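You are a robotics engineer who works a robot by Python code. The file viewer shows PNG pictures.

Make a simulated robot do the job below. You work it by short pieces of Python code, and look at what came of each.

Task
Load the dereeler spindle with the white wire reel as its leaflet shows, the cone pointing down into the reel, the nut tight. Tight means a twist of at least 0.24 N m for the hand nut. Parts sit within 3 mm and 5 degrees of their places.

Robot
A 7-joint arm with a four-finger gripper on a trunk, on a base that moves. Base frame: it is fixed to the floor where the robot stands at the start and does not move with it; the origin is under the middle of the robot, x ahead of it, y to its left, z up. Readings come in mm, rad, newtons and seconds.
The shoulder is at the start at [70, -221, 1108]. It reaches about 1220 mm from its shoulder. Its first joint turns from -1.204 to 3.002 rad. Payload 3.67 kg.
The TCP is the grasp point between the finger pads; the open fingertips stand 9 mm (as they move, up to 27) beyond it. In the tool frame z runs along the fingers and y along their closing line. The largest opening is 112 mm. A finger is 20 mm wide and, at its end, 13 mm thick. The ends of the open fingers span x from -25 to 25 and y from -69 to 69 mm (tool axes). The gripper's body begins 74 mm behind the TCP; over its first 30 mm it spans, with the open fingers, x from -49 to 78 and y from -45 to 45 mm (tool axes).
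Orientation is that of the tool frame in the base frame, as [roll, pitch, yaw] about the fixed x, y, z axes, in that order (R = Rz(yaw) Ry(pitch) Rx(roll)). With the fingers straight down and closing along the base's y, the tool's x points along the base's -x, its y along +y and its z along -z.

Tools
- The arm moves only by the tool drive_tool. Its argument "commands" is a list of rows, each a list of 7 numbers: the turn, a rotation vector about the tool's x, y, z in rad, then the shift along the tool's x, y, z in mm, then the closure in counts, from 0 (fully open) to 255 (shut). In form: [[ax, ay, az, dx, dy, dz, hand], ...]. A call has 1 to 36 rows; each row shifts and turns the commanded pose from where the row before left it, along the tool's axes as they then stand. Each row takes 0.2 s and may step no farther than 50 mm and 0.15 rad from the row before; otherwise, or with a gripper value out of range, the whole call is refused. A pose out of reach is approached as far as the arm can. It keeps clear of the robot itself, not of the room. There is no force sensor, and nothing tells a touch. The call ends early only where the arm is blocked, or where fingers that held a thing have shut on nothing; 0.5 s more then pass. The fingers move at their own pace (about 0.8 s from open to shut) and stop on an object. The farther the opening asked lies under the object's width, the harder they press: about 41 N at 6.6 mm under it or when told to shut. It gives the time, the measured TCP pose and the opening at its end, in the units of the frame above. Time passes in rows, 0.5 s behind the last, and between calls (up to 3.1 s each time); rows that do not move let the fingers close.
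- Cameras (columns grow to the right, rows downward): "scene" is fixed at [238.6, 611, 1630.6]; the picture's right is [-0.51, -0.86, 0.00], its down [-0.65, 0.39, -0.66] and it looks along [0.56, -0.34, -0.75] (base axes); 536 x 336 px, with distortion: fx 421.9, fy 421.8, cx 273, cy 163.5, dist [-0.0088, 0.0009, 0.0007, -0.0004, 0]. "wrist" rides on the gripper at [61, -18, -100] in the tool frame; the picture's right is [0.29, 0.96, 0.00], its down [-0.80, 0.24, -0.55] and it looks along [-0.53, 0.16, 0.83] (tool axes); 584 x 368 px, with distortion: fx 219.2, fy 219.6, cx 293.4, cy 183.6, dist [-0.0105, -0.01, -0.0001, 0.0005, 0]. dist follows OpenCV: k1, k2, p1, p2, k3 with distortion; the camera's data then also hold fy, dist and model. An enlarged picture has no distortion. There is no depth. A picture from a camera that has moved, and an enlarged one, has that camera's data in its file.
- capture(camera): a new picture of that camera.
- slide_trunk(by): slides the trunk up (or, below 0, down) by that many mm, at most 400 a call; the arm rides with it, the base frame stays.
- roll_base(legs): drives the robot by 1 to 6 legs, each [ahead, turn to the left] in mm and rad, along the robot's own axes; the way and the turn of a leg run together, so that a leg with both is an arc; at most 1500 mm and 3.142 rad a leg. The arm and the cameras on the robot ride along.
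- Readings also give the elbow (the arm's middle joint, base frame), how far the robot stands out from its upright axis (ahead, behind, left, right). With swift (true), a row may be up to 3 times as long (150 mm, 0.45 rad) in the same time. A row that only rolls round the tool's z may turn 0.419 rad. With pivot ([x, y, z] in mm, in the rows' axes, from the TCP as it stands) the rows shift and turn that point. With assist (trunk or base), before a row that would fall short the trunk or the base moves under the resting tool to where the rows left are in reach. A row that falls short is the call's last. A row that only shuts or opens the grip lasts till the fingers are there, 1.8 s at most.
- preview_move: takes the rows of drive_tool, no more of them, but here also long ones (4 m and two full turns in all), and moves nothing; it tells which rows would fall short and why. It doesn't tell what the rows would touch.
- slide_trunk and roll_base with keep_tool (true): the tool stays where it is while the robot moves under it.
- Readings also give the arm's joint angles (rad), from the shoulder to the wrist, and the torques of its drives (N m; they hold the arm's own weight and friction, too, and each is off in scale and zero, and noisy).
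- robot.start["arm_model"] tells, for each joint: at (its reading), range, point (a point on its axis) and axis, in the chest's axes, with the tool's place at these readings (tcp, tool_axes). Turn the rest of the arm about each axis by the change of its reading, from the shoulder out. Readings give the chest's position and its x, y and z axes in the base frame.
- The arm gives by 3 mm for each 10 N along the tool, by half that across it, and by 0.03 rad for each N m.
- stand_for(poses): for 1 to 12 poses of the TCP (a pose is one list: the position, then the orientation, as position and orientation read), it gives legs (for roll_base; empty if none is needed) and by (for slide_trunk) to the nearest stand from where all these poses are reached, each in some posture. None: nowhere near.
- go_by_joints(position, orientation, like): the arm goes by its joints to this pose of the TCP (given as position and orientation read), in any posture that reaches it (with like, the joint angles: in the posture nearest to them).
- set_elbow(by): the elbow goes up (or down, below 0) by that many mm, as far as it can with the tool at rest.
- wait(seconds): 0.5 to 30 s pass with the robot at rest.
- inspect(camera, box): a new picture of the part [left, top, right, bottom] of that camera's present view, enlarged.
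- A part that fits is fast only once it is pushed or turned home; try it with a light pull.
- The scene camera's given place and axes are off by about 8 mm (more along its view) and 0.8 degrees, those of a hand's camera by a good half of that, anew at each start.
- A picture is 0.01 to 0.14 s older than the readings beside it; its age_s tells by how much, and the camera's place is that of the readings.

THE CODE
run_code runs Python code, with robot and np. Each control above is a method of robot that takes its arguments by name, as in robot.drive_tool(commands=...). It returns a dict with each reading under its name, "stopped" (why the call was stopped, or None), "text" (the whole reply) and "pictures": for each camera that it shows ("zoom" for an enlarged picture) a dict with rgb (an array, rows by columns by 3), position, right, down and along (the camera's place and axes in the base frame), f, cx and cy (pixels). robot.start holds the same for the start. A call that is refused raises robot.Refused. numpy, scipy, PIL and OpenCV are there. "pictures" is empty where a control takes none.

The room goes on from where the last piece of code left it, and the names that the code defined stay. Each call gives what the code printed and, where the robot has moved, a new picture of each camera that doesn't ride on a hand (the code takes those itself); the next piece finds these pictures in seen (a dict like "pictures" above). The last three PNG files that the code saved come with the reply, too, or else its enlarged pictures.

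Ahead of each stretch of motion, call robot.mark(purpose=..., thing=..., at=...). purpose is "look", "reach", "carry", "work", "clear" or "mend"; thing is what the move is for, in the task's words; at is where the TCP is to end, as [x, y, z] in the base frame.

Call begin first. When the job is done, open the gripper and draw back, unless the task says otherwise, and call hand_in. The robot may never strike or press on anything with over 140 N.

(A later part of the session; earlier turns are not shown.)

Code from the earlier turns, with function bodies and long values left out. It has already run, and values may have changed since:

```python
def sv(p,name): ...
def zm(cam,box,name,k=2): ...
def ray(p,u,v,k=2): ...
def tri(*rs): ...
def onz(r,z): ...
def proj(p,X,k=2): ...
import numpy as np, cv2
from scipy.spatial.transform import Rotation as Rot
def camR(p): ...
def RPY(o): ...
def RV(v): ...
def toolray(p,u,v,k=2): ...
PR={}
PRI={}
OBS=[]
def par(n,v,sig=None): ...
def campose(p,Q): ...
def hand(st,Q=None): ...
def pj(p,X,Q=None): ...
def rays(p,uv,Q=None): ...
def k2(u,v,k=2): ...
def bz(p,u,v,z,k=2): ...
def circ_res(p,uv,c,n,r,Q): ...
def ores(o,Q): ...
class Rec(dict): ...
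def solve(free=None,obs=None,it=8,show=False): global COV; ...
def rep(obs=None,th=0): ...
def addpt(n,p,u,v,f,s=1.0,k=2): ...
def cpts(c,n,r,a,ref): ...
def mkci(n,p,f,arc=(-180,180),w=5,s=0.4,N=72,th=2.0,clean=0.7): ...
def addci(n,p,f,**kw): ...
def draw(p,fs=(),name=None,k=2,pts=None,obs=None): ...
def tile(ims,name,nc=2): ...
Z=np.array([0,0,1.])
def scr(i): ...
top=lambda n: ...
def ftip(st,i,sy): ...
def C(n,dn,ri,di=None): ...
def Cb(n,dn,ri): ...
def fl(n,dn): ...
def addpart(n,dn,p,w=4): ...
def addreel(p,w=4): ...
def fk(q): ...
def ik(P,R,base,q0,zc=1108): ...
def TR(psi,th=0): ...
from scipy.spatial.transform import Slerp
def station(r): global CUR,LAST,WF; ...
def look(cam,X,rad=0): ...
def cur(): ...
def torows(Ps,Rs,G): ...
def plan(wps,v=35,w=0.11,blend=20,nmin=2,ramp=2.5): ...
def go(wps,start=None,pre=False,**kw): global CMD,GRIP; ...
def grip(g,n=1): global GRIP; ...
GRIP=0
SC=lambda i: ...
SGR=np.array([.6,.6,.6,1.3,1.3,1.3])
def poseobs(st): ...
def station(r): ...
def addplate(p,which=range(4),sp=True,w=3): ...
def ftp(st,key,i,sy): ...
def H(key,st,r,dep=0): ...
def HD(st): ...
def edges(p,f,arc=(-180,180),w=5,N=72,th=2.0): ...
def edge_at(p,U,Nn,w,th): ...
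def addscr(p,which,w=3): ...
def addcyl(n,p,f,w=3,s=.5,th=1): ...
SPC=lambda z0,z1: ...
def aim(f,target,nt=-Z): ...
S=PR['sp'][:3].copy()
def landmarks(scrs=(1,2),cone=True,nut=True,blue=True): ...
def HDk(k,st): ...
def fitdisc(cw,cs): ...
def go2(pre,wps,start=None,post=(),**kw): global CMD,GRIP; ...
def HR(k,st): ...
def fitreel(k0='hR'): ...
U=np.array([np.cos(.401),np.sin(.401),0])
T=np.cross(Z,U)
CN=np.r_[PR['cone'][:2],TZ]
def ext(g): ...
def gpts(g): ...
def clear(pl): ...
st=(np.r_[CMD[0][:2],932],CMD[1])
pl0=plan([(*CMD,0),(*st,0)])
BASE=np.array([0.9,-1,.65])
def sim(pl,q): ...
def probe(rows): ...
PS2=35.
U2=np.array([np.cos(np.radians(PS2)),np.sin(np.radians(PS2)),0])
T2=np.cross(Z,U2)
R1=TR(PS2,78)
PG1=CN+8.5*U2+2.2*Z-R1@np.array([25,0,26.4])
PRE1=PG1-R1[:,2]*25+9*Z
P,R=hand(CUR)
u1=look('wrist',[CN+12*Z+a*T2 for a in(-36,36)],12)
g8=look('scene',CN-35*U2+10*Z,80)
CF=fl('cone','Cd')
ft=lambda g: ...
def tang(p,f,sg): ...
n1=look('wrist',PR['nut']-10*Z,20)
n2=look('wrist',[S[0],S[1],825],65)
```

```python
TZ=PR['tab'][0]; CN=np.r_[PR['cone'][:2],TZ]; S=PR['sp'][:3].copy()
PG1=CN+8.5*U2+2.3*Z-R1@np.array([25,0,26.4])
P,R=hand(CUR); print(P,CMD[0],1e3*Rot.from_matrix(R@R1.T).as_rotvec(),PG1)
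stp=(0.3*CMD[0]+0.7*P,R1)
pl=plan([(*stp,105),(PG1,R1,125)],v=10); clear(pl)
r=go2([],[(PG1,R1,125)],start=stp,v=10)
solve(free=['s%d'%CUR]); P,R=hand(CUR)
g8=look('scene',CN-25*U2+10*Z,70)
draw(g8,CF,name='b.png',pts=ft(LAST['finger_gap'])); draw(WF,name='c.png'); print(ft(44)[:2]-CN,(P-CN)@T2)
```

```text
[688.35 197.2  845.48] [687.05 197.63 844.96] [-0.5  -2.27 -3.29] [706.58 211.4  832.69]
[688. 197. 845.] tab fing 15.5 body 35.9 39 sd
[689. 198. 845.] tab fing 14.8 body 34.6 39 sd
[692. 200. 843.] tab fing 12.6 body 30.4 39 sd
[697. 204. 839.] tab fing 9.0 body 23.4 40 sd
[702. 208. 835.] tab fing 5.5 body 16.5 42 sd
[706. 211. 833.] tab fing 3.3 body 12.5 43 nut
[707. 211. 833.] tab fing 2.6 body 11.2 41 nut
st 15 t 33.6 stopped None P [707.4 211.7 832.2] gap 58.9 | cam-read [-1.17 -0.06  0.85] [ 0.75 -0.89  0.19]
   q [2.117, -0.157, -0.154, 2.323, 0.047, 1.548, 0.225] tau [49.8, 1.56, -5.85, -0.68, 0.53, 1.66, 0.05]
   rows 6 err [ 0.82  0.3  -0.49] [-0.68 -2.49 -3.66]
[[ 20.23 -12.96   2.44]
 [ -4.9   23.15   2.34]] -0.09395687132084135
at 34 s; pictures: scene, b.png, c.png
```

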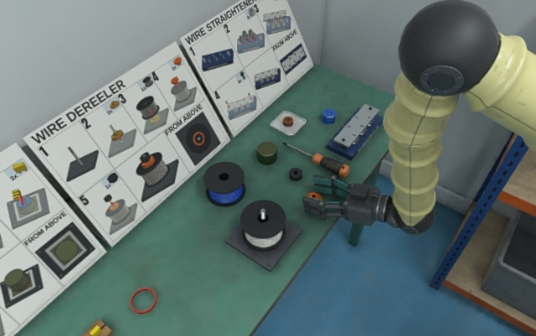

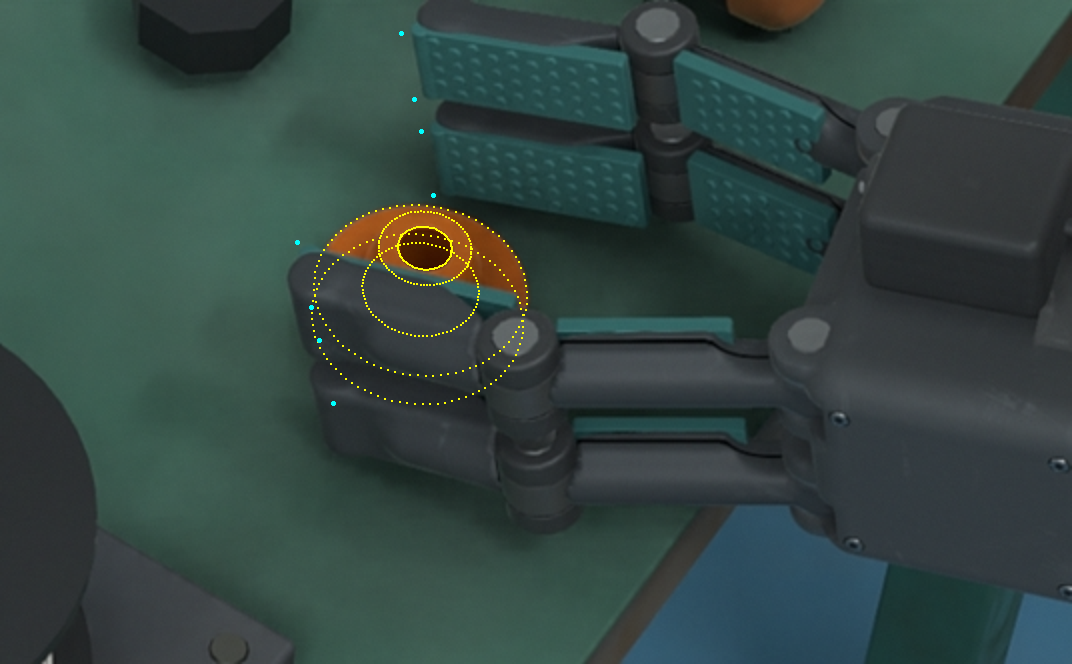

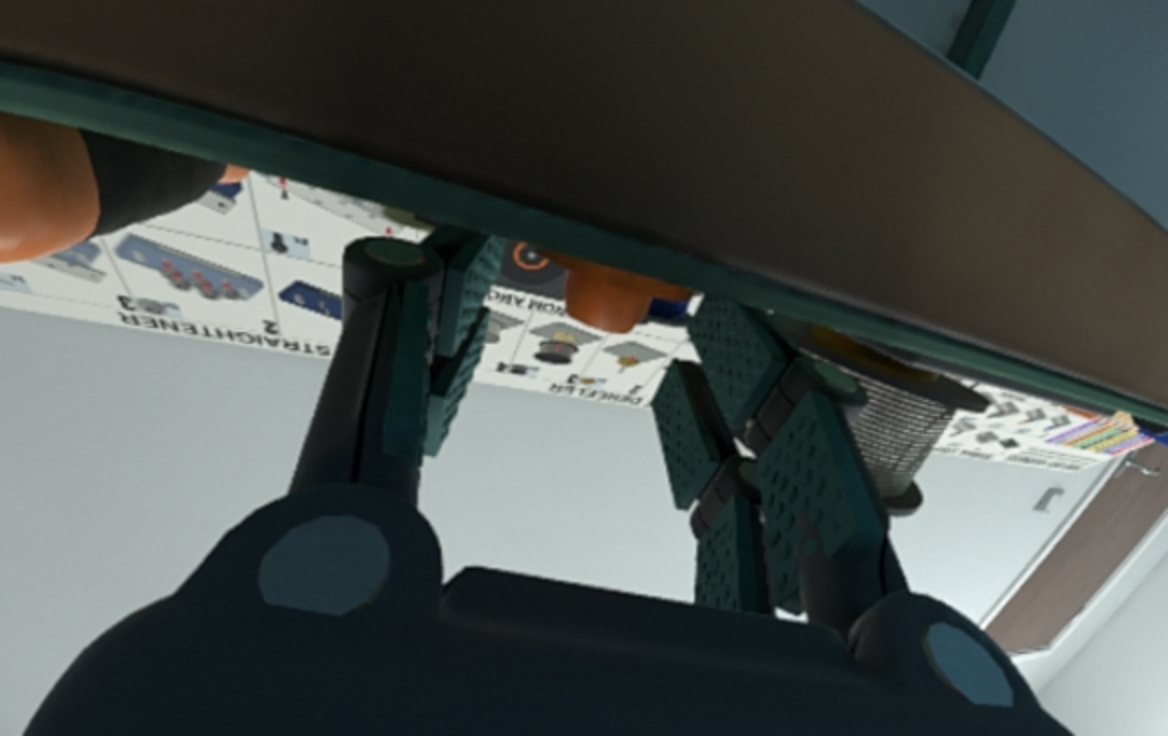

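```python
r=grip(178)
solve(free=['s%d'%CUR]); P,R=hand(CUR)
g8=look('scene',CN+10*Z,50); u2=look('wrist',CN+14*Z,30)
draw(g8,CF,name='b.png'); draw(u2,CF,name='c.png');
```

```text
st 16 t 34.4 stopped None P [705.8 209.9 832.7] gap 43.6 | cam-read [-0.05  0.17 -0.35] [-0.48 -0.74  0.15]
   q [2.115, -0.157, -0.154, 2.325, 0.045, 1.55, 0.225] tau [48.78, 2.03, -6.29, -0.76, 0.46, 1.81, 0.13]
at 34 s; pictures: scene, b.png, c.png
```

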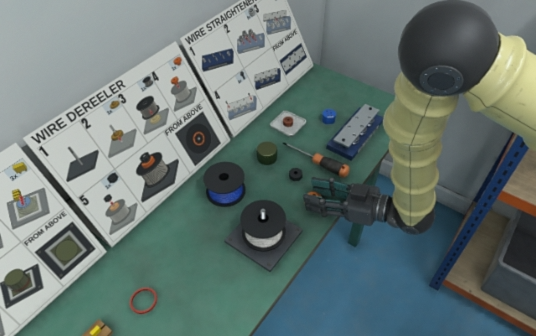

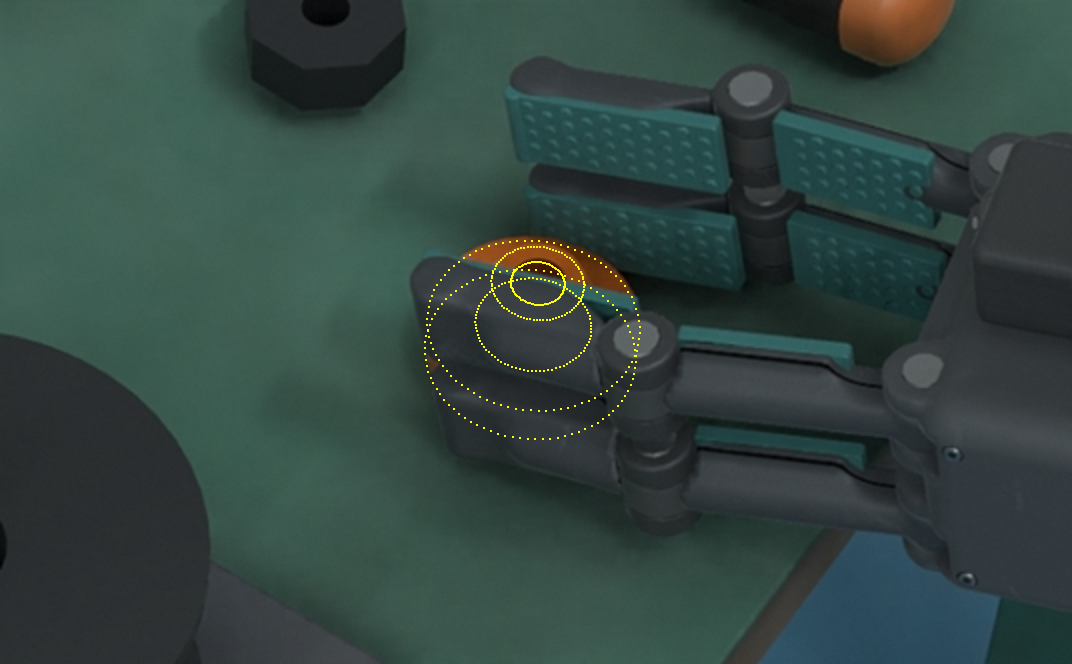

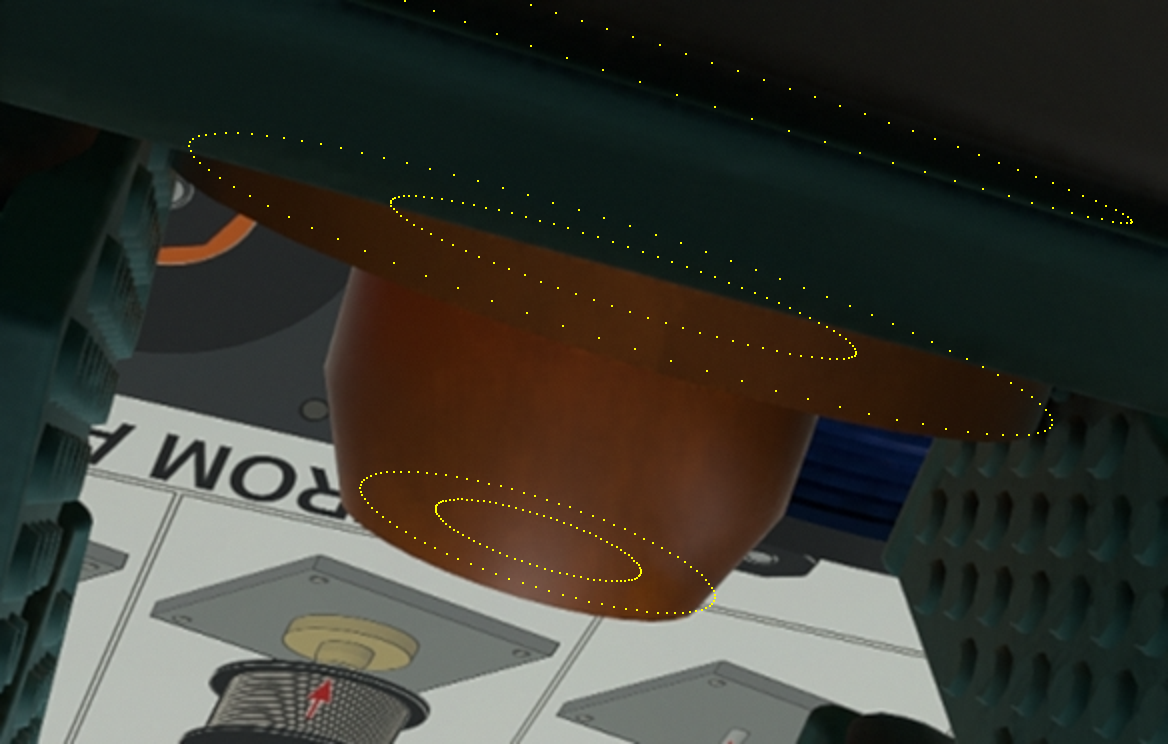

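```python
def gop(pre,wps,piv,start=None,post=(),dry=False,**kw):
    "like go2, but wps give the path of the tool-frame point piv"
    global GRIP,CMD
    P,R=CMD if start is None else start
    g0=pre[-1] if len(pre) else GRIP
    Ps,Rs,G=plan([(P+R@piv,R,g0)]+list(wps),**kw); Ps=Ps-Rs@piv
    rows=[[0,0,0,0,0,0,int(x)] for x in pre]+torows(Ps,Rs,G)+[[0,0,0,0,0,0,int(x)] for x in post]
    if dry:
        clear((Ps,Rs,G)); print(robot.preview_move(commands=rows)['text']); print(sim((Ps,Rs),LAST['joint angles'])[:,4]); return
    r=robot.drive_tool(commands=rows); GRIP=rows[-1][6]; CMD=(Ps[-1],Rs[-1]); station(r)
    print('   rows',len(rows),'err',cur()[0]-CMD[0],1e3*Rot.from_matrix(cur()[1]@CMD[1].T).as_rotvec())
    solve(free=['s%d'%CUR])
    return r
c0=R.T@(CN-P); c0[1]=0; a0=R.T@Z; print(c0,a0)
RS=TR(PS2,-13.5); CS=CN-15*U2+22*Z
wps=[(CN+28*Z-3*U2,TR(PS2,68),178),(CS+20*Z,TR(PS2,25),178),(CS+7*Z,RS,178)]
gop([],wps,c0,dry=True,v=20,w=.11)
robot.mark(purpose='carry',thing='cone, turned onto its rim to be gripped from behind',at=[float(x) for x in CS-RS@c0])
r=gop([],wps,c0,v=20,w=.11)
def HC(key,st,r,dep=0):
    def f(Q):
        K=Q[key]; P,R=hand(st,Q); n=RV([K[3]*1e-3,K[4]*1e-3,0])@Z
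        return P+R@(K[:3]+n*dep),R@n,r
    return f
def HCs(k,st): return [HC(k,st,5.5),HC(k,st,22.03),HC(k,st,22.03,10),HC(k,st,9.5,24),HC(k,st,12,18)]
rv=np.cross(Z,a0); rv=rv/np.linalg.norm(rv)*np.arccos(a0[2])*1e3
par('hC1',[*c0,rv[0],rv[1]],[3,3,3,100,100]); F=HCs('hC1',CUR)
P,R=hand(CUR); cc=F[0](PR)[0]
u3=look('wrist',[cc+25*Z,cc-25*Z],28); g9=look('scene',cc,50)
draw(u3,F,name='a.png'); draw(g9,F,name='b.png');
```

```text
[28.94  0.   19.85] [-0.98 -0.   -0.21]
[707. 211. 833.] tab fing 2.2 body 11.2 43 nut
[707. 211. 836.] tab fing 5.3 body 12.8 44 nut
[707. 212. 847.] tab fing 14.8 body 18.5 46 nut
[708. 213. 859.] tab fing 25.6 body 29.1 50 nut
[710. 213. 865.] tab fing 30.2 body 41.5 52 nut
[711. 215. 868.] tab fing 31.3 body 52.3 52 nut
[713. 216. 869.] tab fing 32.4 body 63.3 52 nut
[714. 217. 871.] tab fing 33.5 body 74.1 52 nut
[716. 218. 872.] tab fing 34.6 body 84.8 51 nut
[717. 219. 872.] tab fing 35.8 body 95.1 49 nut
[719. 220. 872.] tab fing 36.3 body 104.4 46 nut
[721. 221. 870.] tab fing 35.2 body 111.5 41 nut
[723. 223. 865.] tab fing 32.7 body 116.9 34 nut
[725. 224. 861.] tab fing 30.2 body 121.8 28 nut
[727. 226. 856.] tab fing 27.7 body 125.8 24 nut
[729. 227. 851.] tab fing 22.8 body 122.3 22 nut
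[730. 228. 846.] tab fing 15.4 body 111.4 22 nut
[731. 228. 843.] tab fing 11.0 body 104.4 22 nut
[731. 229. 842.] tab fing 9.6 body 102.1 22 nut
every row is in reach
[ 0.04  0.01 -0.03 -0.08 -0.12 -0.17 -0.22 -0.27 -0.31 -0.34 -0.35 -0.36
 -0.35 -0.34 -0.32 -0.3  -0.29 -0.28]
st 17 t 38.3 stopped None P [731.5 228.4 842. ] gap 43.6 | cam-read [-1.54 -0.18 -0.77] [-1.4  -2.42 -0.82]
   q [2.314, 0.202, 0.113, 1.731, -0.3, -0.848, 0.22] tau [56.59, -2.04, 2.61, -8.23, 0.01, -0.4, 0.17]
   rows 18 err [ 0.43 -0.15  0.01] [ 1.97 -1.82 -0.41]
at 38 s; pictures: scene, a.png, b.png
```

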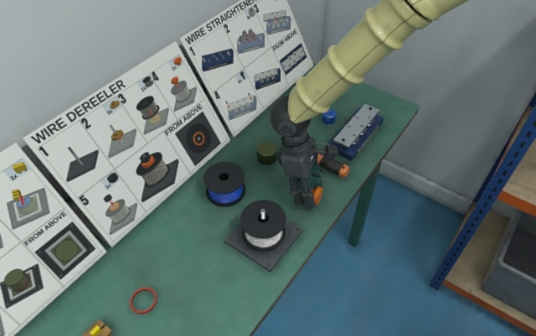

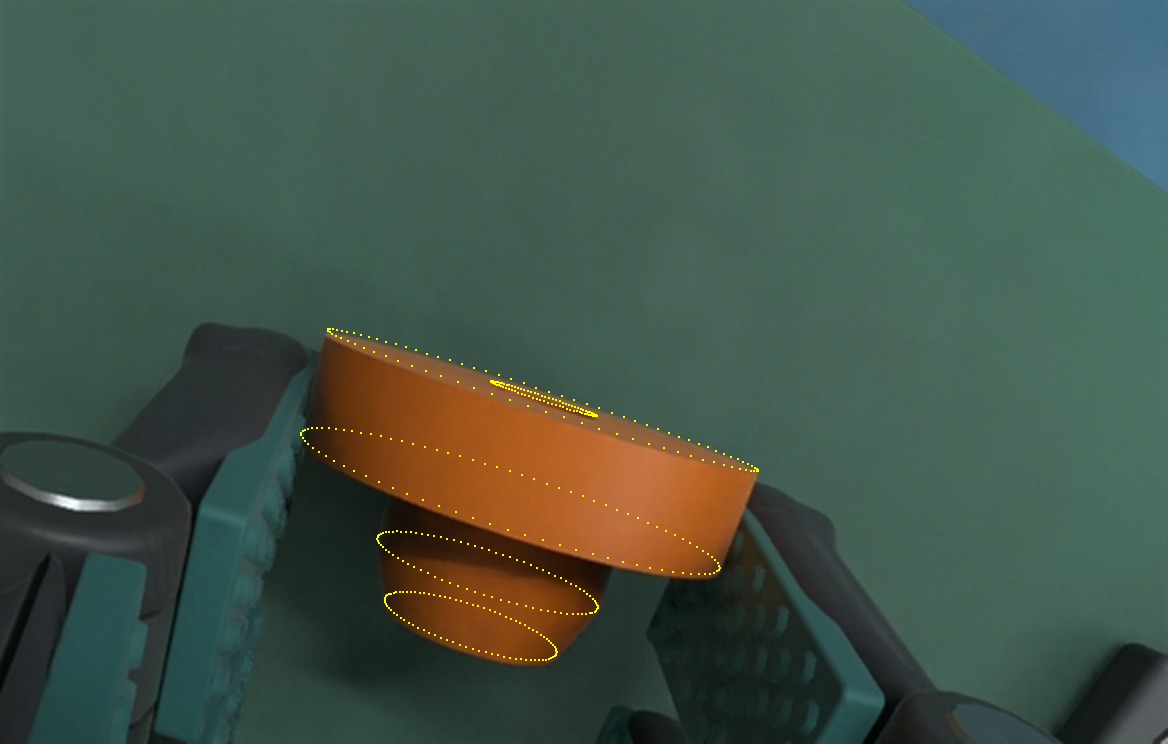

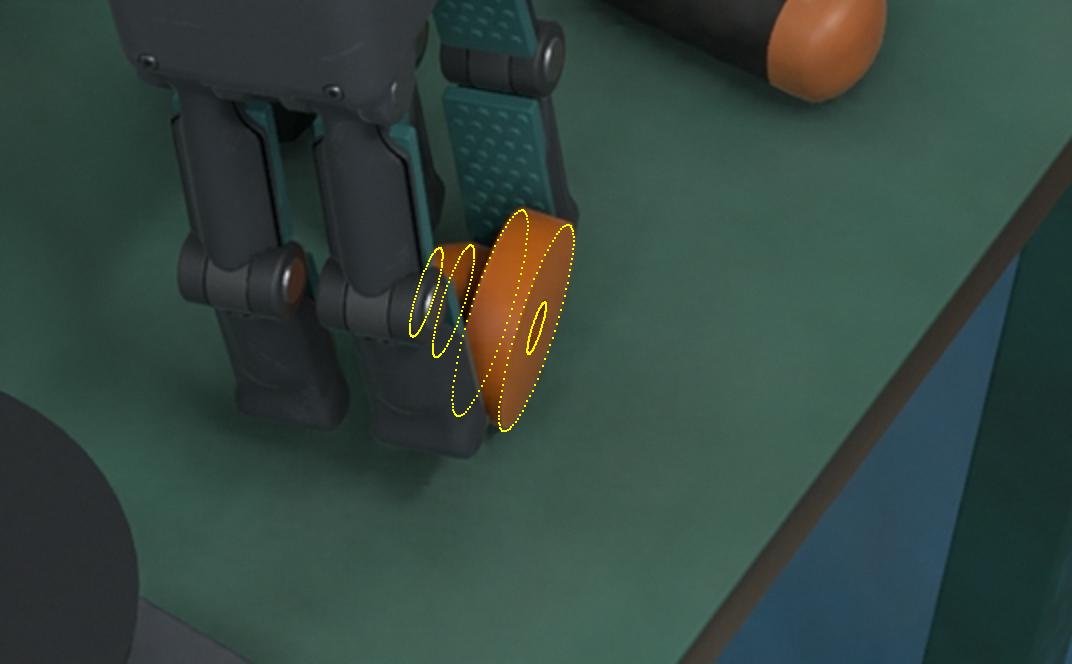

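```python
L=landmarks(scrs=(1,),cone=False,nut=False,blue=False)
for w in (4,2):
    addci('hC1',u3,F[1],w=w,arc=(110,250)); addci('hC1b',u3,F[1],w=min(w,2),arc=(-60,60),th=1); addci('hC2',u3,F[2],w=w,arc=(-80,80)); addci('hC3',u3,F[3],w=w,arc=(-75,75))
    addci('hC1',g9,F[1],w=min(w,3),arc=(80,200)); addci('hC2',g9,F[2],w=min(w,3),arc=(0,90)); addci('hC0',g9,F[0],w=2)
    solve(free=['hC1','s%d'%CUR])
c,n,_=F[0](PR); print(PR['hC1'],COV['hC1'],c-CS,n,np.degrees(np.arcsin(n[2])))
rep([o for o in OBS if o.get('p',{}).get('st')==CUR])
P,R=hand(CUR); print(ft(43.6)[:,2]-TZ,'rim',c[2]+10*n[2]-22.0-TZ)
tile([draw(p,k=1) for p in (u3,g9,L[1],WF) if p],'a.png')
```

```text
[   28.93    -0.27    18.7     -4.7  -1776.57] [0.05 0.07 0.14 2.22 0.94] [ 0.52 -0.3   7.3 ] [ 0.82  0.57 -0.03] -1.507498560963143
scr1 wrist 17 36 rms 0.37 mean 0.25
hC1 wrist 17 72 rms 0.07 mean -0.03
hC1b wrist 17 71 rms 0.15 mean -0.11
hC2 wrist 17 67 rms 0.36 mean 0.11
hC3 wrist 17 72 rms 0.13 mean -0.03
hC1 scene 17 72 rms 0.11 mean 0.02
hC2 scene 17 14 rms 0.38 mean -0.13
hC0 scene 17 66 rms 0.21 mean -0.11
[20.93 20.92 16.33 16.32 14.03 14.02  9.43  9.42] rim 7.037648238847623
at 38 s; pictures: a.png
```

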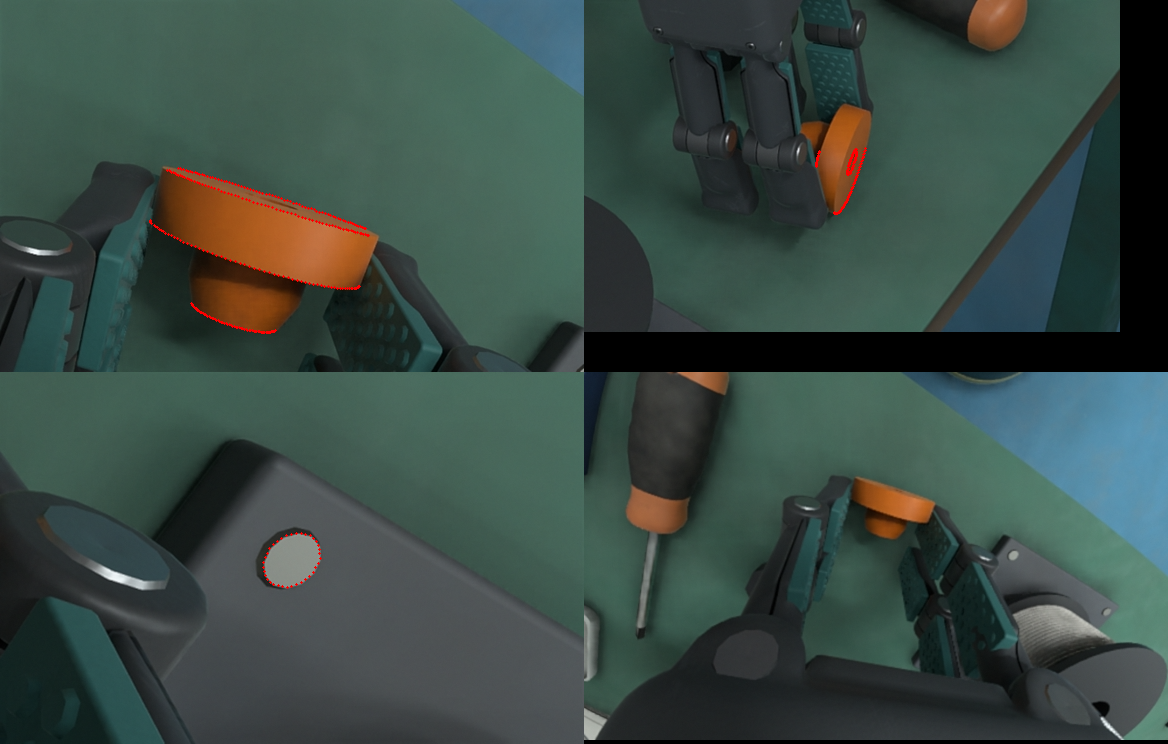

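```python
r=go2([],[(CMD[0]-7.7*Z,CMD[1],178)],v=4,ramp=1.5)
solve(free=['s%d'%CUR])
L=landmarks(scrs=(1,2),cone=False,nut=False,blue=False)
k='hC%d'%CUR; par(k,PR['hC1'],[3,3,3,100,100]); F=HCs(k,CUR); cc=F[0](PR)[0]
u3=look('wrist',[cc+25*Z,cc-25*Z],28); g9=look('scene',cc,50)
for w in (4,2):
    addci('hC1',u3,F[1],w=w,arc=(110,250)); addci('hC1b',u3,F[1],w=min(w,2),arc=(-60,60),th=1); addci('hC2',u3,F[2],w=w,arc=(-80,80)); addci('hC3',u3,F[3],w=w,arc=(-75,75))
    addci('hC1',g9,F[1],w=min(w,3),arc=(80,200)); addci('hC0',g9,F[0],w=2)
    solve(free=[k,'s%d'%CUR])
c,n,_=F[0](PR); print(PR[k],c-CS,n,np.degrees(np.arcsin(n[2])))
P,R=hand(CUR); print(ft(43.6)[:,2]-TZ,'rim',c[2]+10*n[2]-22.0-TZ)
tile([draw(p,k=1) for p in (u3,g9)],'a.png')
```

```text
st 18 t 39.4 stopped None P [729.  228.9 834.5] gap 43.6 | cam-read [ 0.73 -0.25 -0.01] [ 0.38 -1.36 -0.99]
   q [2.306, 0.201, 0.113, 1.731, -0.302, -0.836, 0.222] tau [56.06, -2.6, 2.27, -8.55, 0.08, -0.36, 0.2]
   rows 4 err [-2.07  0.35  0.21] [ 0.58 -5.23 -0.67]
[   28.94    -0.29    18.64    -4.51 -1776.86] [0.19 0.48 0.33] [ 0.82  0.58 -0.02] -1.3588214801412488
[13.91 13.88  9.36  9.32  7.08  7.05  2.52  2.49] rim 0.09566712163325519
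at 39 s; pictures: scene, a.png
```

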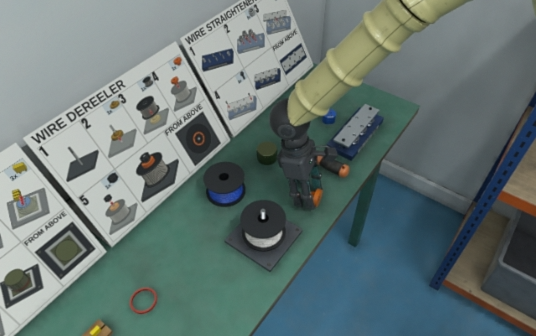

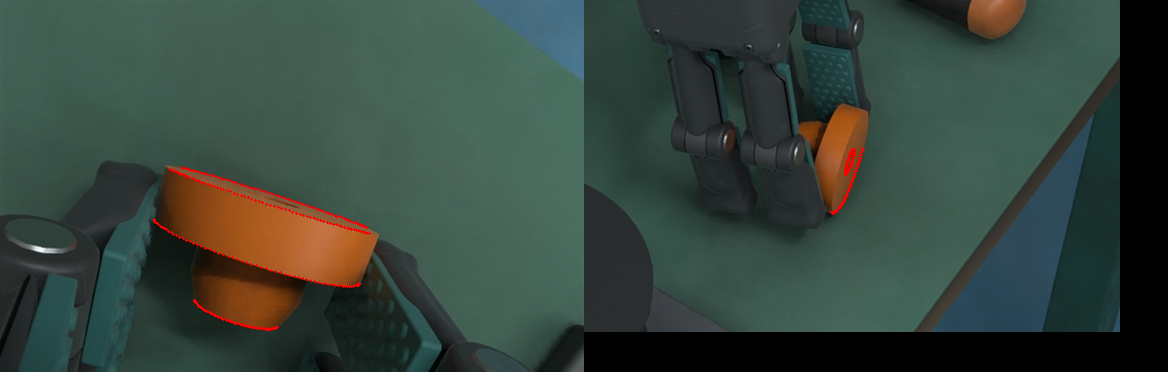

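```python
robot.mark(purpose='clear',thing='cone',at=[float(x) for x in CMD[0]])
r=grip([166,156,146,105])
solve(free=['s%d'%CUR])
u3=look('wrist',[cc+25*Z,cc-25*Z],36); g9=look('scene',cc,50)
draw(u3,F,name='a.png'); draw(g9,F,name='b.png');
```

```text
st 19 t 41.0 stopped None P [728.8 228.4 834.8] gap 65.3 | cam-read [ 1.09 -0.85 -1.76] [ 2.34 -2.4   0.07]
   q [2.304, 0.202, 0.113, 1.731, -0.3, -0.836, 0.22] tau [56.18, -2.16, 2.85, -8.64, 0.06, -0.48, 0.14]
at 41 s; pictures: scene, a.png, b.png
```

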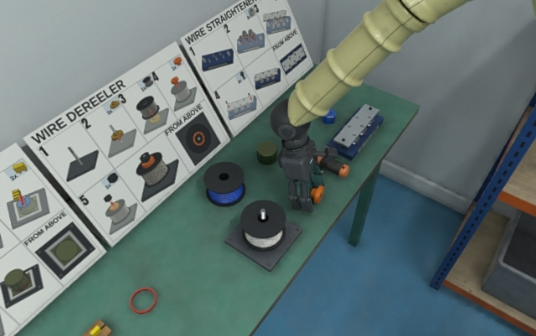

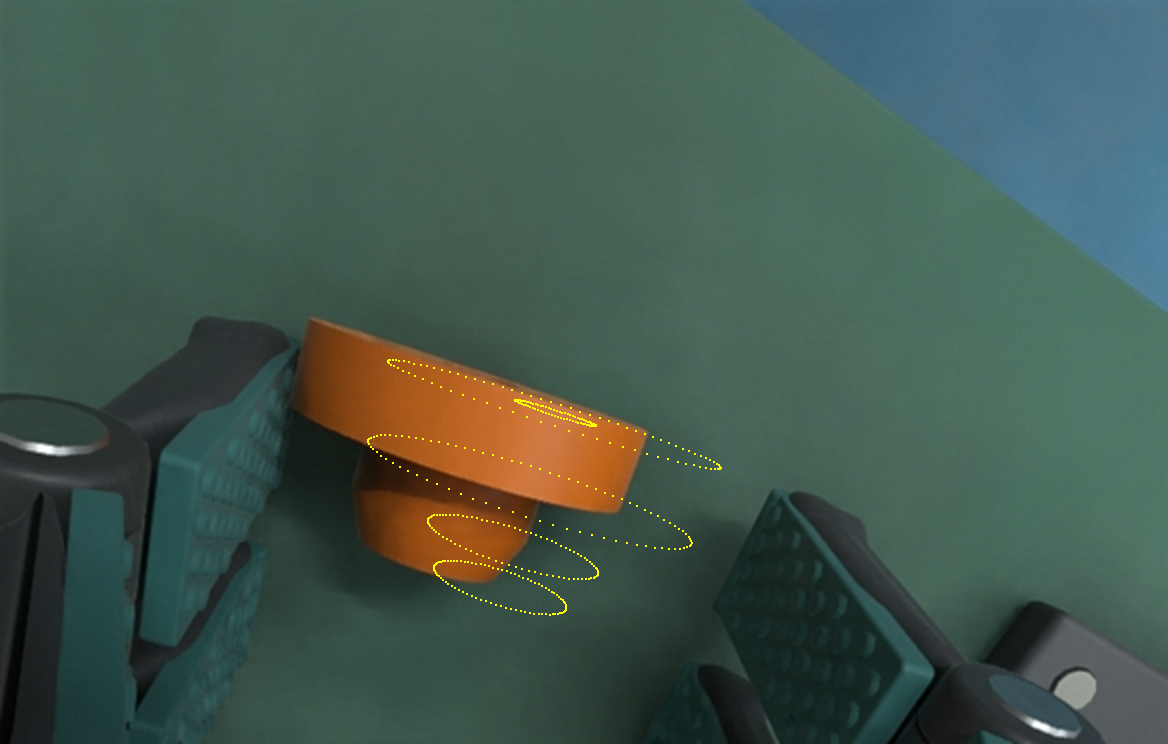

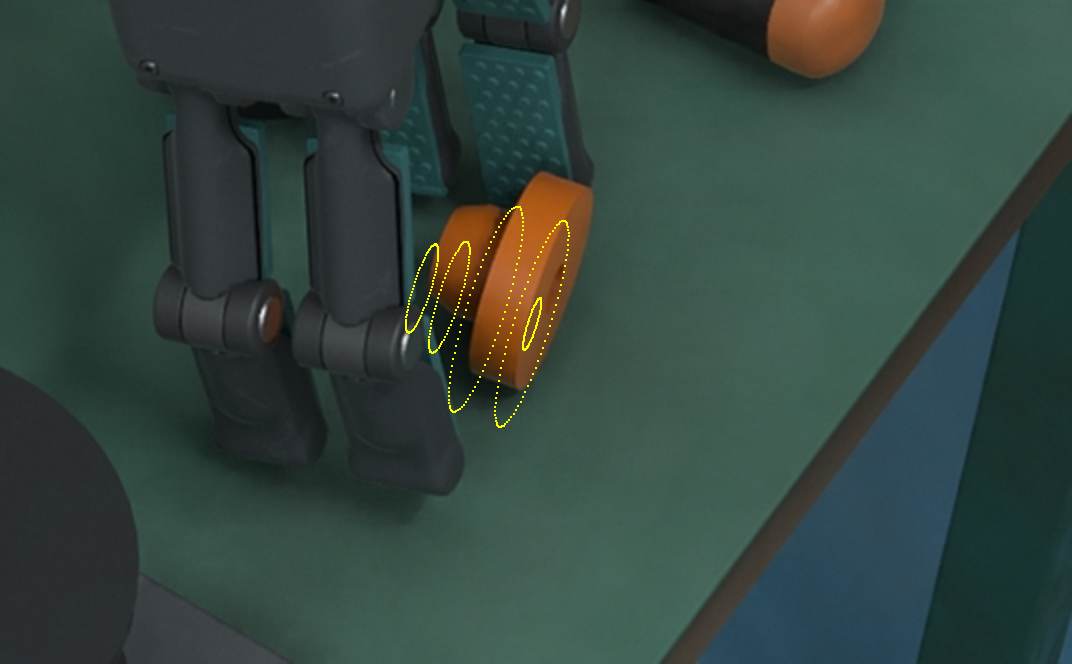

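```python
L=landmarks(scrs=(2,),cone=False,nut=False,blue=False)
def WC(key,r,dep=0):
    def f(Q):
        K=Q[key]; a,e=K[3]*1e-3,K[4]*1e-3; n=np.array([np.cos(a)*np.cos(e),np.sin(a)*np.cos(e),np.sin(e)])
        return K[:3]+n*dep,n,r
    return f
def WCs(k): return [WC(k,5.5),WC(k,22.03),WC(k,22.03,10),WC(k,9.5,24),WC(k,12,17)]
par('wC',[*(CS-10*T2-.5*U2),np.radians(PS2)*1e3,0],[5,5,5,100,100]); G=WCs('wC')
for w in (6,4,2):
    addci('wC1',u3,G[1],w=w,arc=(110,250)); addci('wC2',u3,G[2],w=w,arc=(-70,70)); addci('wC3',u3,G[3],w=w,arc=(-75,75))
    addci('wC1',g9,G[1],w=min(w,4),arc=(80,260)); addci('wC2',g9,G[2],w=min(w,3),arc=(-80,80)); addci('wC0',g9,G[0],w=2)
    solve(free=['wC','s%d'%CUR])
c,n,_=G[0](PR); P,R=hand(CUR); print(PR['wC'],(c-CS)@np.c_[U2,T2,Z],R.T@(c-P),R.T@n)
rep([o for o in OBS if o.get('p',{}).get('st')==CUR])
u4=look('wrist',c-22*T2+5*U2,8)
draw(u4,name='a.png'); tile([draw(p,G,k=1) for p in (u3,g9)],'b.png')
```

```text
[709.76 201.02 822.64 592.91  -3.76] [ -0.48 -10.32   0.2 ] [ 29.03 -10.81  18.33] [-0.97 -0.02 -0.23]
scr2 wrist 19 36 rms 0.19 mean 0.04
wC1 wrist 19 71 rms 0.10 mean 0.02
wC2 wrist 19 72 rms 0.11 mean -0.02
wC3 wrist 19 72 rms 0.24 mean -0.05
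wC1 scene 19 72 rms 0.11 mean -0.03
wC2 scene 19 72 rms 0.12 mean 0.06
wC0 scene 19 63 rms 0.19 mean -0.09
at 41 s; pictures: a.png, b.png
```

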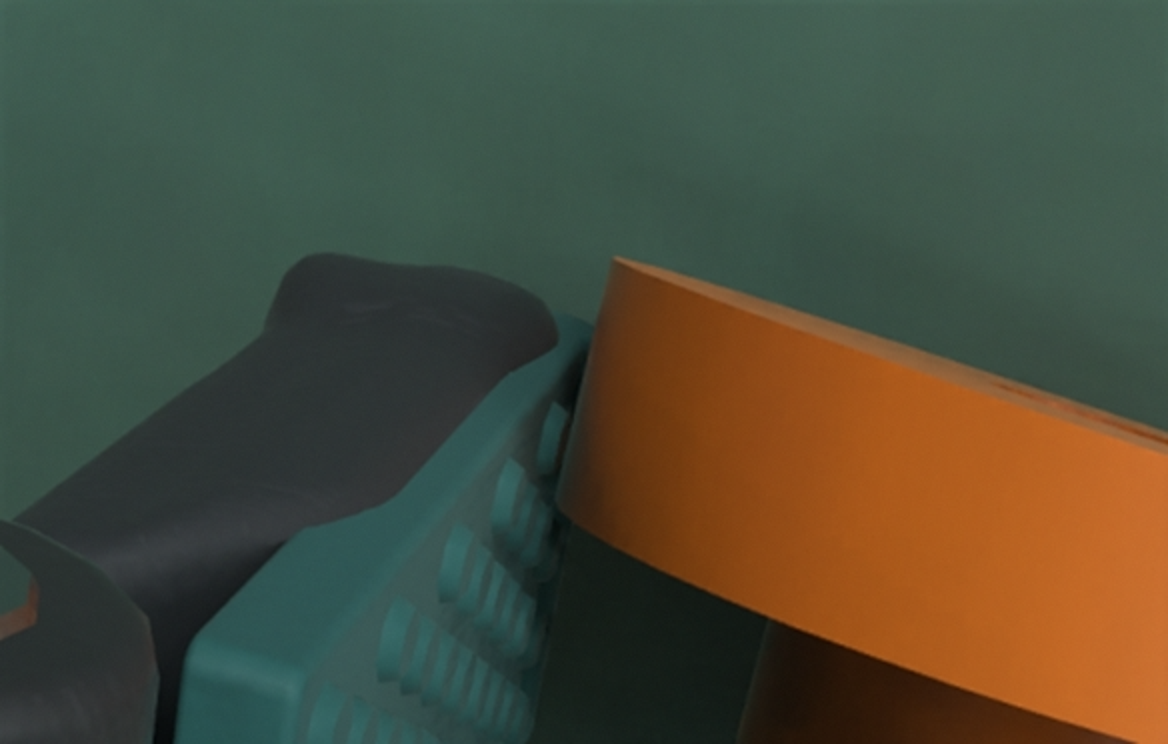

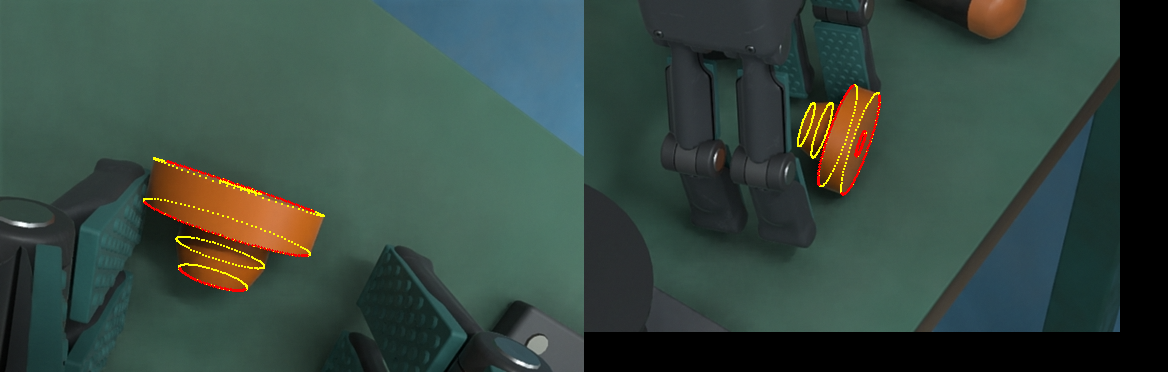

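```python
wc=PR['wC'][:3].copy(); PS3=np.degrees(PR['wC'][3]*1e-3); U3=G[0](PR)[1].copy(); U3[2]=0
R2=TR(PS3,88); PG2=wc+8.6*U3-R2@np.array([14,0,26.4])
robot.mark(purpose='reach',thing='cone, from its flat side',at=[float(x) for x in PG2])
piv=np.array([17,0,20.])
P,R=hand(CUR); print((P+R@piv-wc)@np.c_[U2,T2,Z])
r=gop([],[(P+R@piv-9*T2+1*Z,TR(PS2,-11),105),(wc+6*U3,TR(PS3,12),105)],piv,start=(P-0.7*Z,CMD[1]),v=8,w=.11,blend=4,ramp=1.5)
u3=look('wrist',[wc+25*Z,wc-25*Z],42); g9=look('scene',wc,50)
draw(u3,G,name='a.png'); draw(g9,G,name='b.png');
```

```text
[11.33 10.8  -4.4 ]
st 20 t 43.0 stopped None P [725.  211.4 847.4] gap 65.3 | cam-read [-0.99 -0.67 -0.18] [-1.09 -1.14 -2.63]
   q [2.456, 0.122, -0.005, 2.026, -0.374, -0.23, 0.314] tau [48.56, -2.2, -0.07, -7.52, 0.04, 0.25, 0.14]
   rows 7 err [-0.07  0.06  1.66] [ 0.79 -0.14  3.8 ]
at 43 s; pictures: scene, a.png, b.png
```

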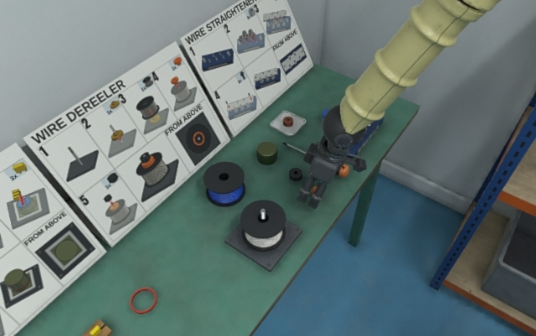

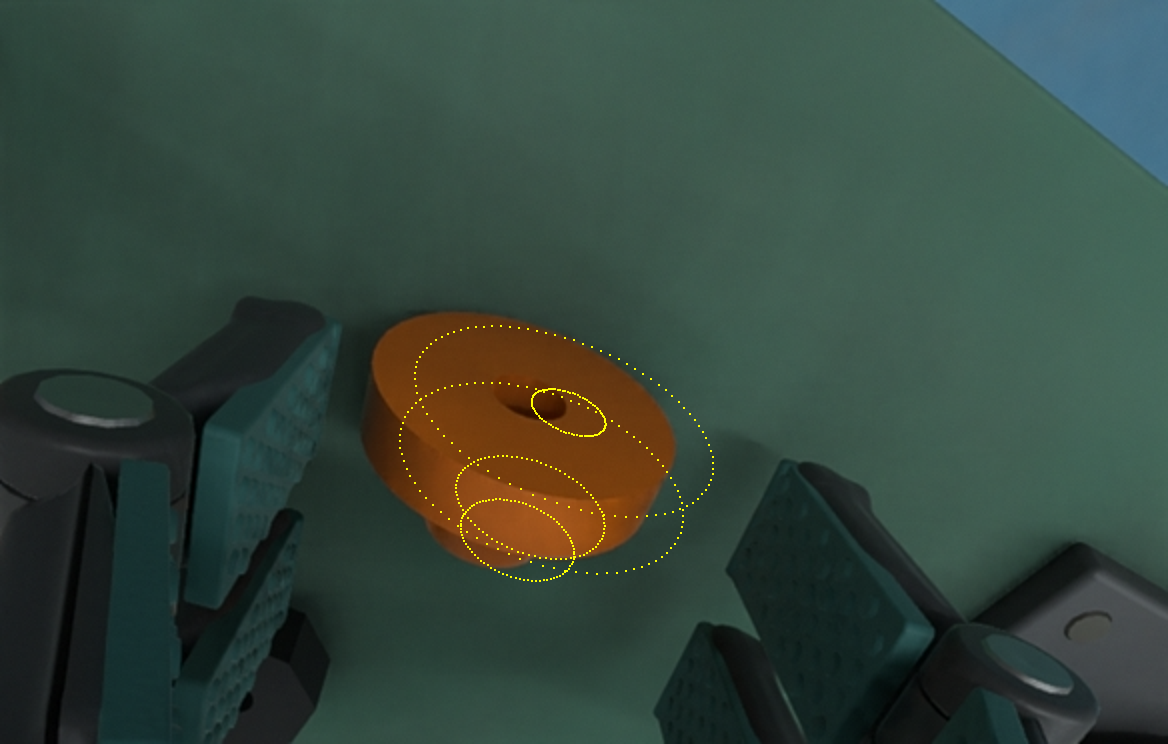

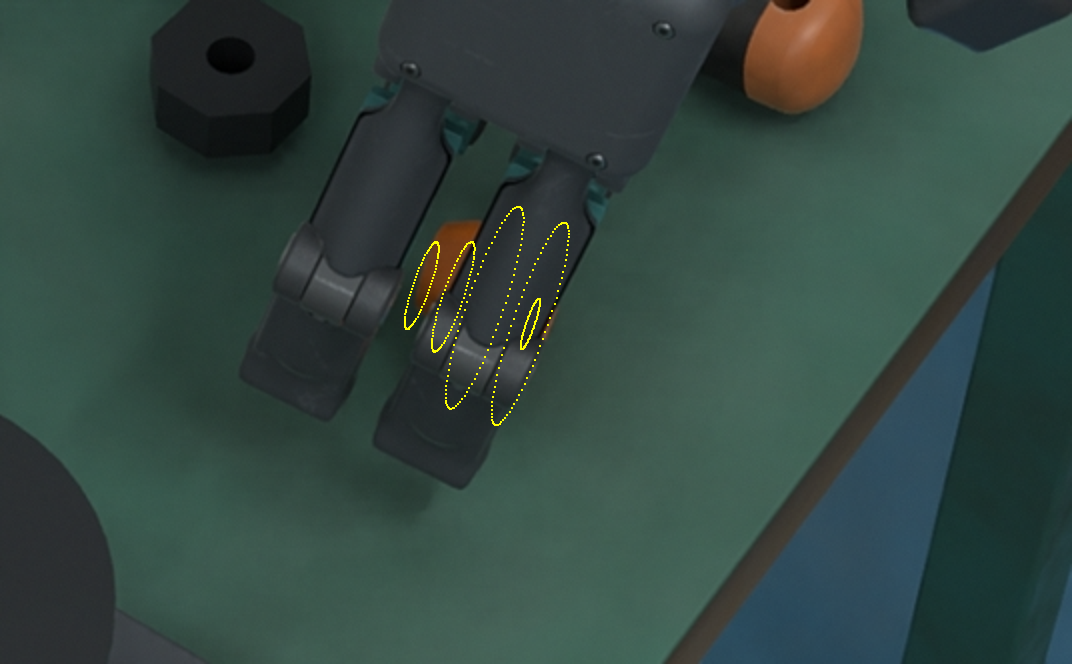

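```python
u5=look('wrist',[wc+25*Z,wc-25*Z],42)
u6=look('wrist',[wc+25*Z,wc-25*Z],42)
tile([draw(p,G,k=1) for p in (u3,u5,u6)],'a.png')
print(robot.capture(camera='wrist')['text'])
```

```text
taken
at 43 s; pictures: a.png
```

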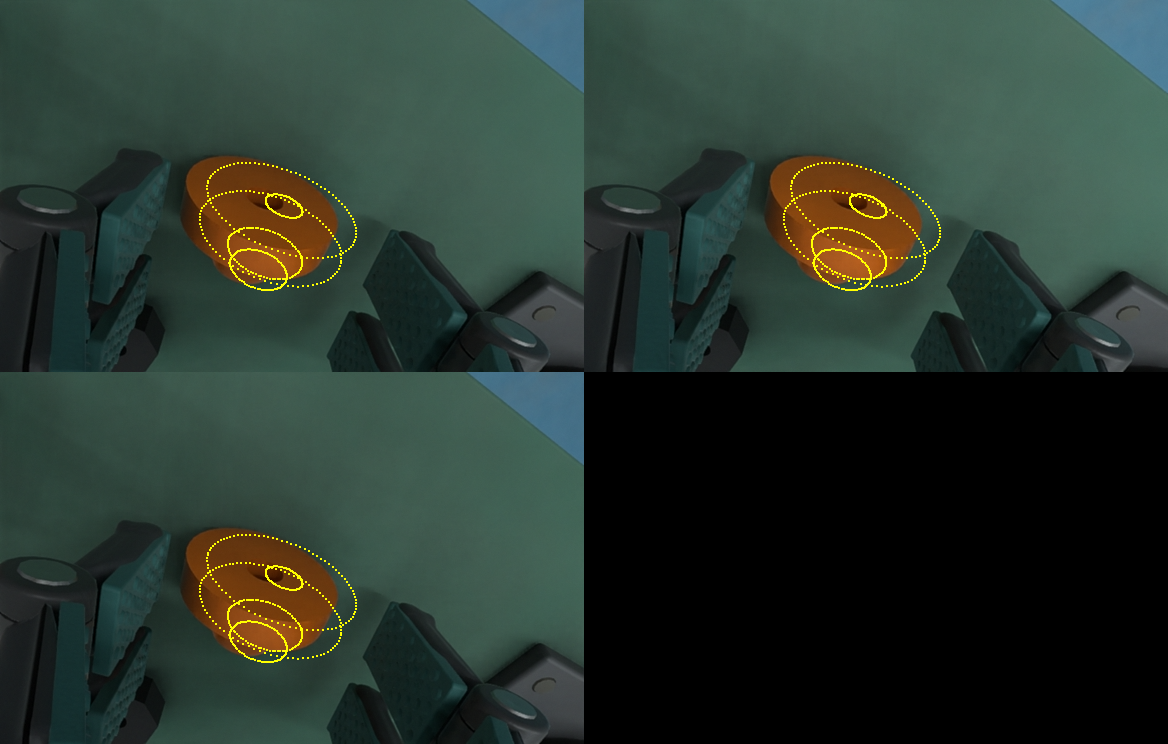

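```python
L=landmarks(scrs=(1,2),cone=False,nut=False,blue=False)
par('wC2',[*(wc-6*T2),PR['wC'][3],0],[5,5,5,100,100]); G=WCs('wC2')
u5=look('wrist',[wc-6*T2+22*Z,wc-6*T2-22*Z],26)
for w in (7,4,2):
    addci('wC1',u5,G[1],w=w,th=1); addci('wC2',u5,G[2],w=w,arc=(-70,70)); addci('wC0',u5,G[0],w=w,th=1)
    solve(free=['wC2','s%d'%CUR])
c,n,_=G[0](PR); P,R=hand(CUR); print(PR['wC2'],COV['wC2'],(c-CS)@np.c_[U2,T2,Z],R.T@(c-P),R.T@n)
rep([o for o in OBS if o.get('p',{}).get('st')==CUR])
draw(u5,G,name='a.png')
wc=PR['wC2'][:3].copy(); PS3=np.degrees(PR['wC2'][3]*1e-3); U3=G[0](PR)[1].copy(); U3[2]=0
wps=[(wc+3*U3+0*Z,TR(PS3,45),105),(wc+1.0*U3-2*Z,TR(PS3,86),105)]
gop([],wps,piv,v=8,w=.11,dry=True)
```

```text
[713.15 196.14 822.26 592.67  -1.21] [0.11 0.22 0.28 2.74 2.81] [ -0.5  -16.27  -0.19] [23.37 -5.92 20.8 ] [-0.98 -0.    0.21]
scr1 wrist 20 24 rms 0.33 mean -0.11
scr2 wrist 20 36 rms 0.21 mean -0.03
wC1 wrist 20 68 rms 0.19 mean -0.11
wC2 wrist 20 72 rms 0.26 mean 0.08
wC0 wrist 20 66 rms 0.16 mean -0.01
[725. 211. 846.] tab fing 16.9 body 101.5 21 nut
[725. 211. 846.] tab fing 16.8 body 100.0 22 nut
[724. 209. 847.] tab fing 16.3 body 95.2 24 nut
[722. 207. 848.] tab fing 15.6 body 87.3 28 nut
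[720. 204. 848.] tab fing 15.0 body 79.3 32 nut
[718. 202. 848.] tab fing 14.4 body 71.4 30 sd
[715. 199. 848.] tab fing 13.8 body 63.6 28 sd
[713. 197. 848.] tab fing 13.3 body 56.2 26 sd
[711. 195. 848.] tab fing 12.9 body 49.4 24 sd
[709. 193. 847.] tab fing 12.4 body 43.5 24 sd
[706. 192. 845.] tab fing 12.1 body 38.0 24 sd
[704. 190. 844.] tab fing 11.8 body 33.5 24 sd
[702. 189. 842.] tab fing 11.7 body 29.5 24 sd
[700. 187. 840.] tab fing 11.6 body 26.1 24 sd
[699. 186. 839.] tab fing 11.6 body 24.9 24 sd
[698. 186. 839.] tab fing 11.5 body 24.2 24 sd
every row is in reach
[-0.37 -0.37 -0.36 -0.34 -0.31 -0.26 -0.21 -0.16 -0.11 -0.06 -0.02  0.02
  0.06  0.08  0.08]
at 43 s; pictures: scene, a.png
```

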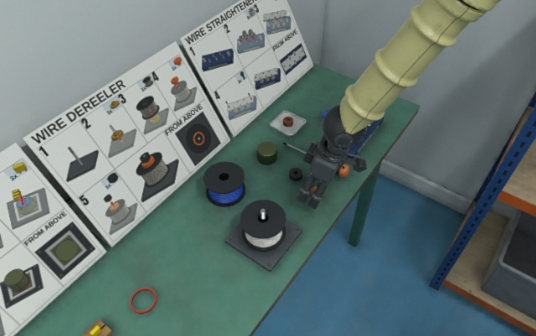

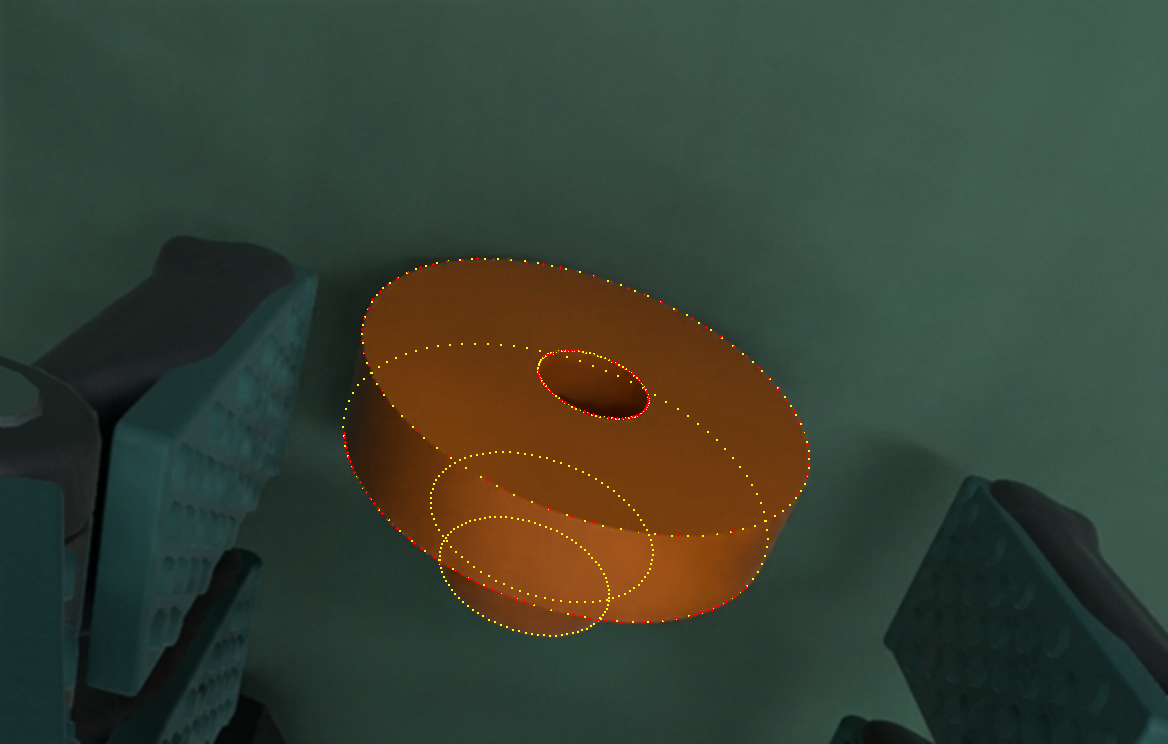

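```python
R2=TR(PS3,90); PG2=wc+8.5*U3-R2@np.array([14,0,26.4])
wps=[(wc+4*U3,TR(PS3,45),105),(PG2+R2@piv,R2,118)]
P,R=hand(CUR); stp=(0.5*(P+CMD[0]),CMD[1])
Ps,Rs,Gs=plan([(stp[0]+stp[1]@piv,stp[1],105)]+wps,v=8,w=.11); pv=robot.preview_move(commands=torows(Ps-Rs@piv,Rs,Gs))['text']; print(pv)
if pv.startswith('every'):
    robot.mark(purpose='reach',thing='cone, from its flat side',at=[float(x) for x in PG2])
    r=gop([],wps,piv,start=stp,v=8,w=.11)
    P,R=hand(CUR); print(R.T@(wc-P),R.T@U3)
    g9=look('scene',wc-20*U3,60)
    draw(g9,G,name='b.png',pts=ft(LAST['finger_gap'])); draw(WF,name='a.png')
```

```text
every row is in reach
st 21 t 46.4 stopped None P [699.3 186.2 836.7] gap 62.4 | cam-read [ 0.27  0.56 -0.79] [ 2.97 -0.65 -1.96]
   q [2.009, -0.138, -0.173, 2.321, 0.106, 1.854, 0.244] tau [49.22, 1.27, -6.02, 0.34, 0.4, 1.9, 0.19]
   rows 15 err [1.   0.06 0.44] [ 0.3  -1.77  4.33]
[14.53  0.41 16.74] [ 0. -0.  1.]
at 46 s; pictures: scene, b.png, a.png
```

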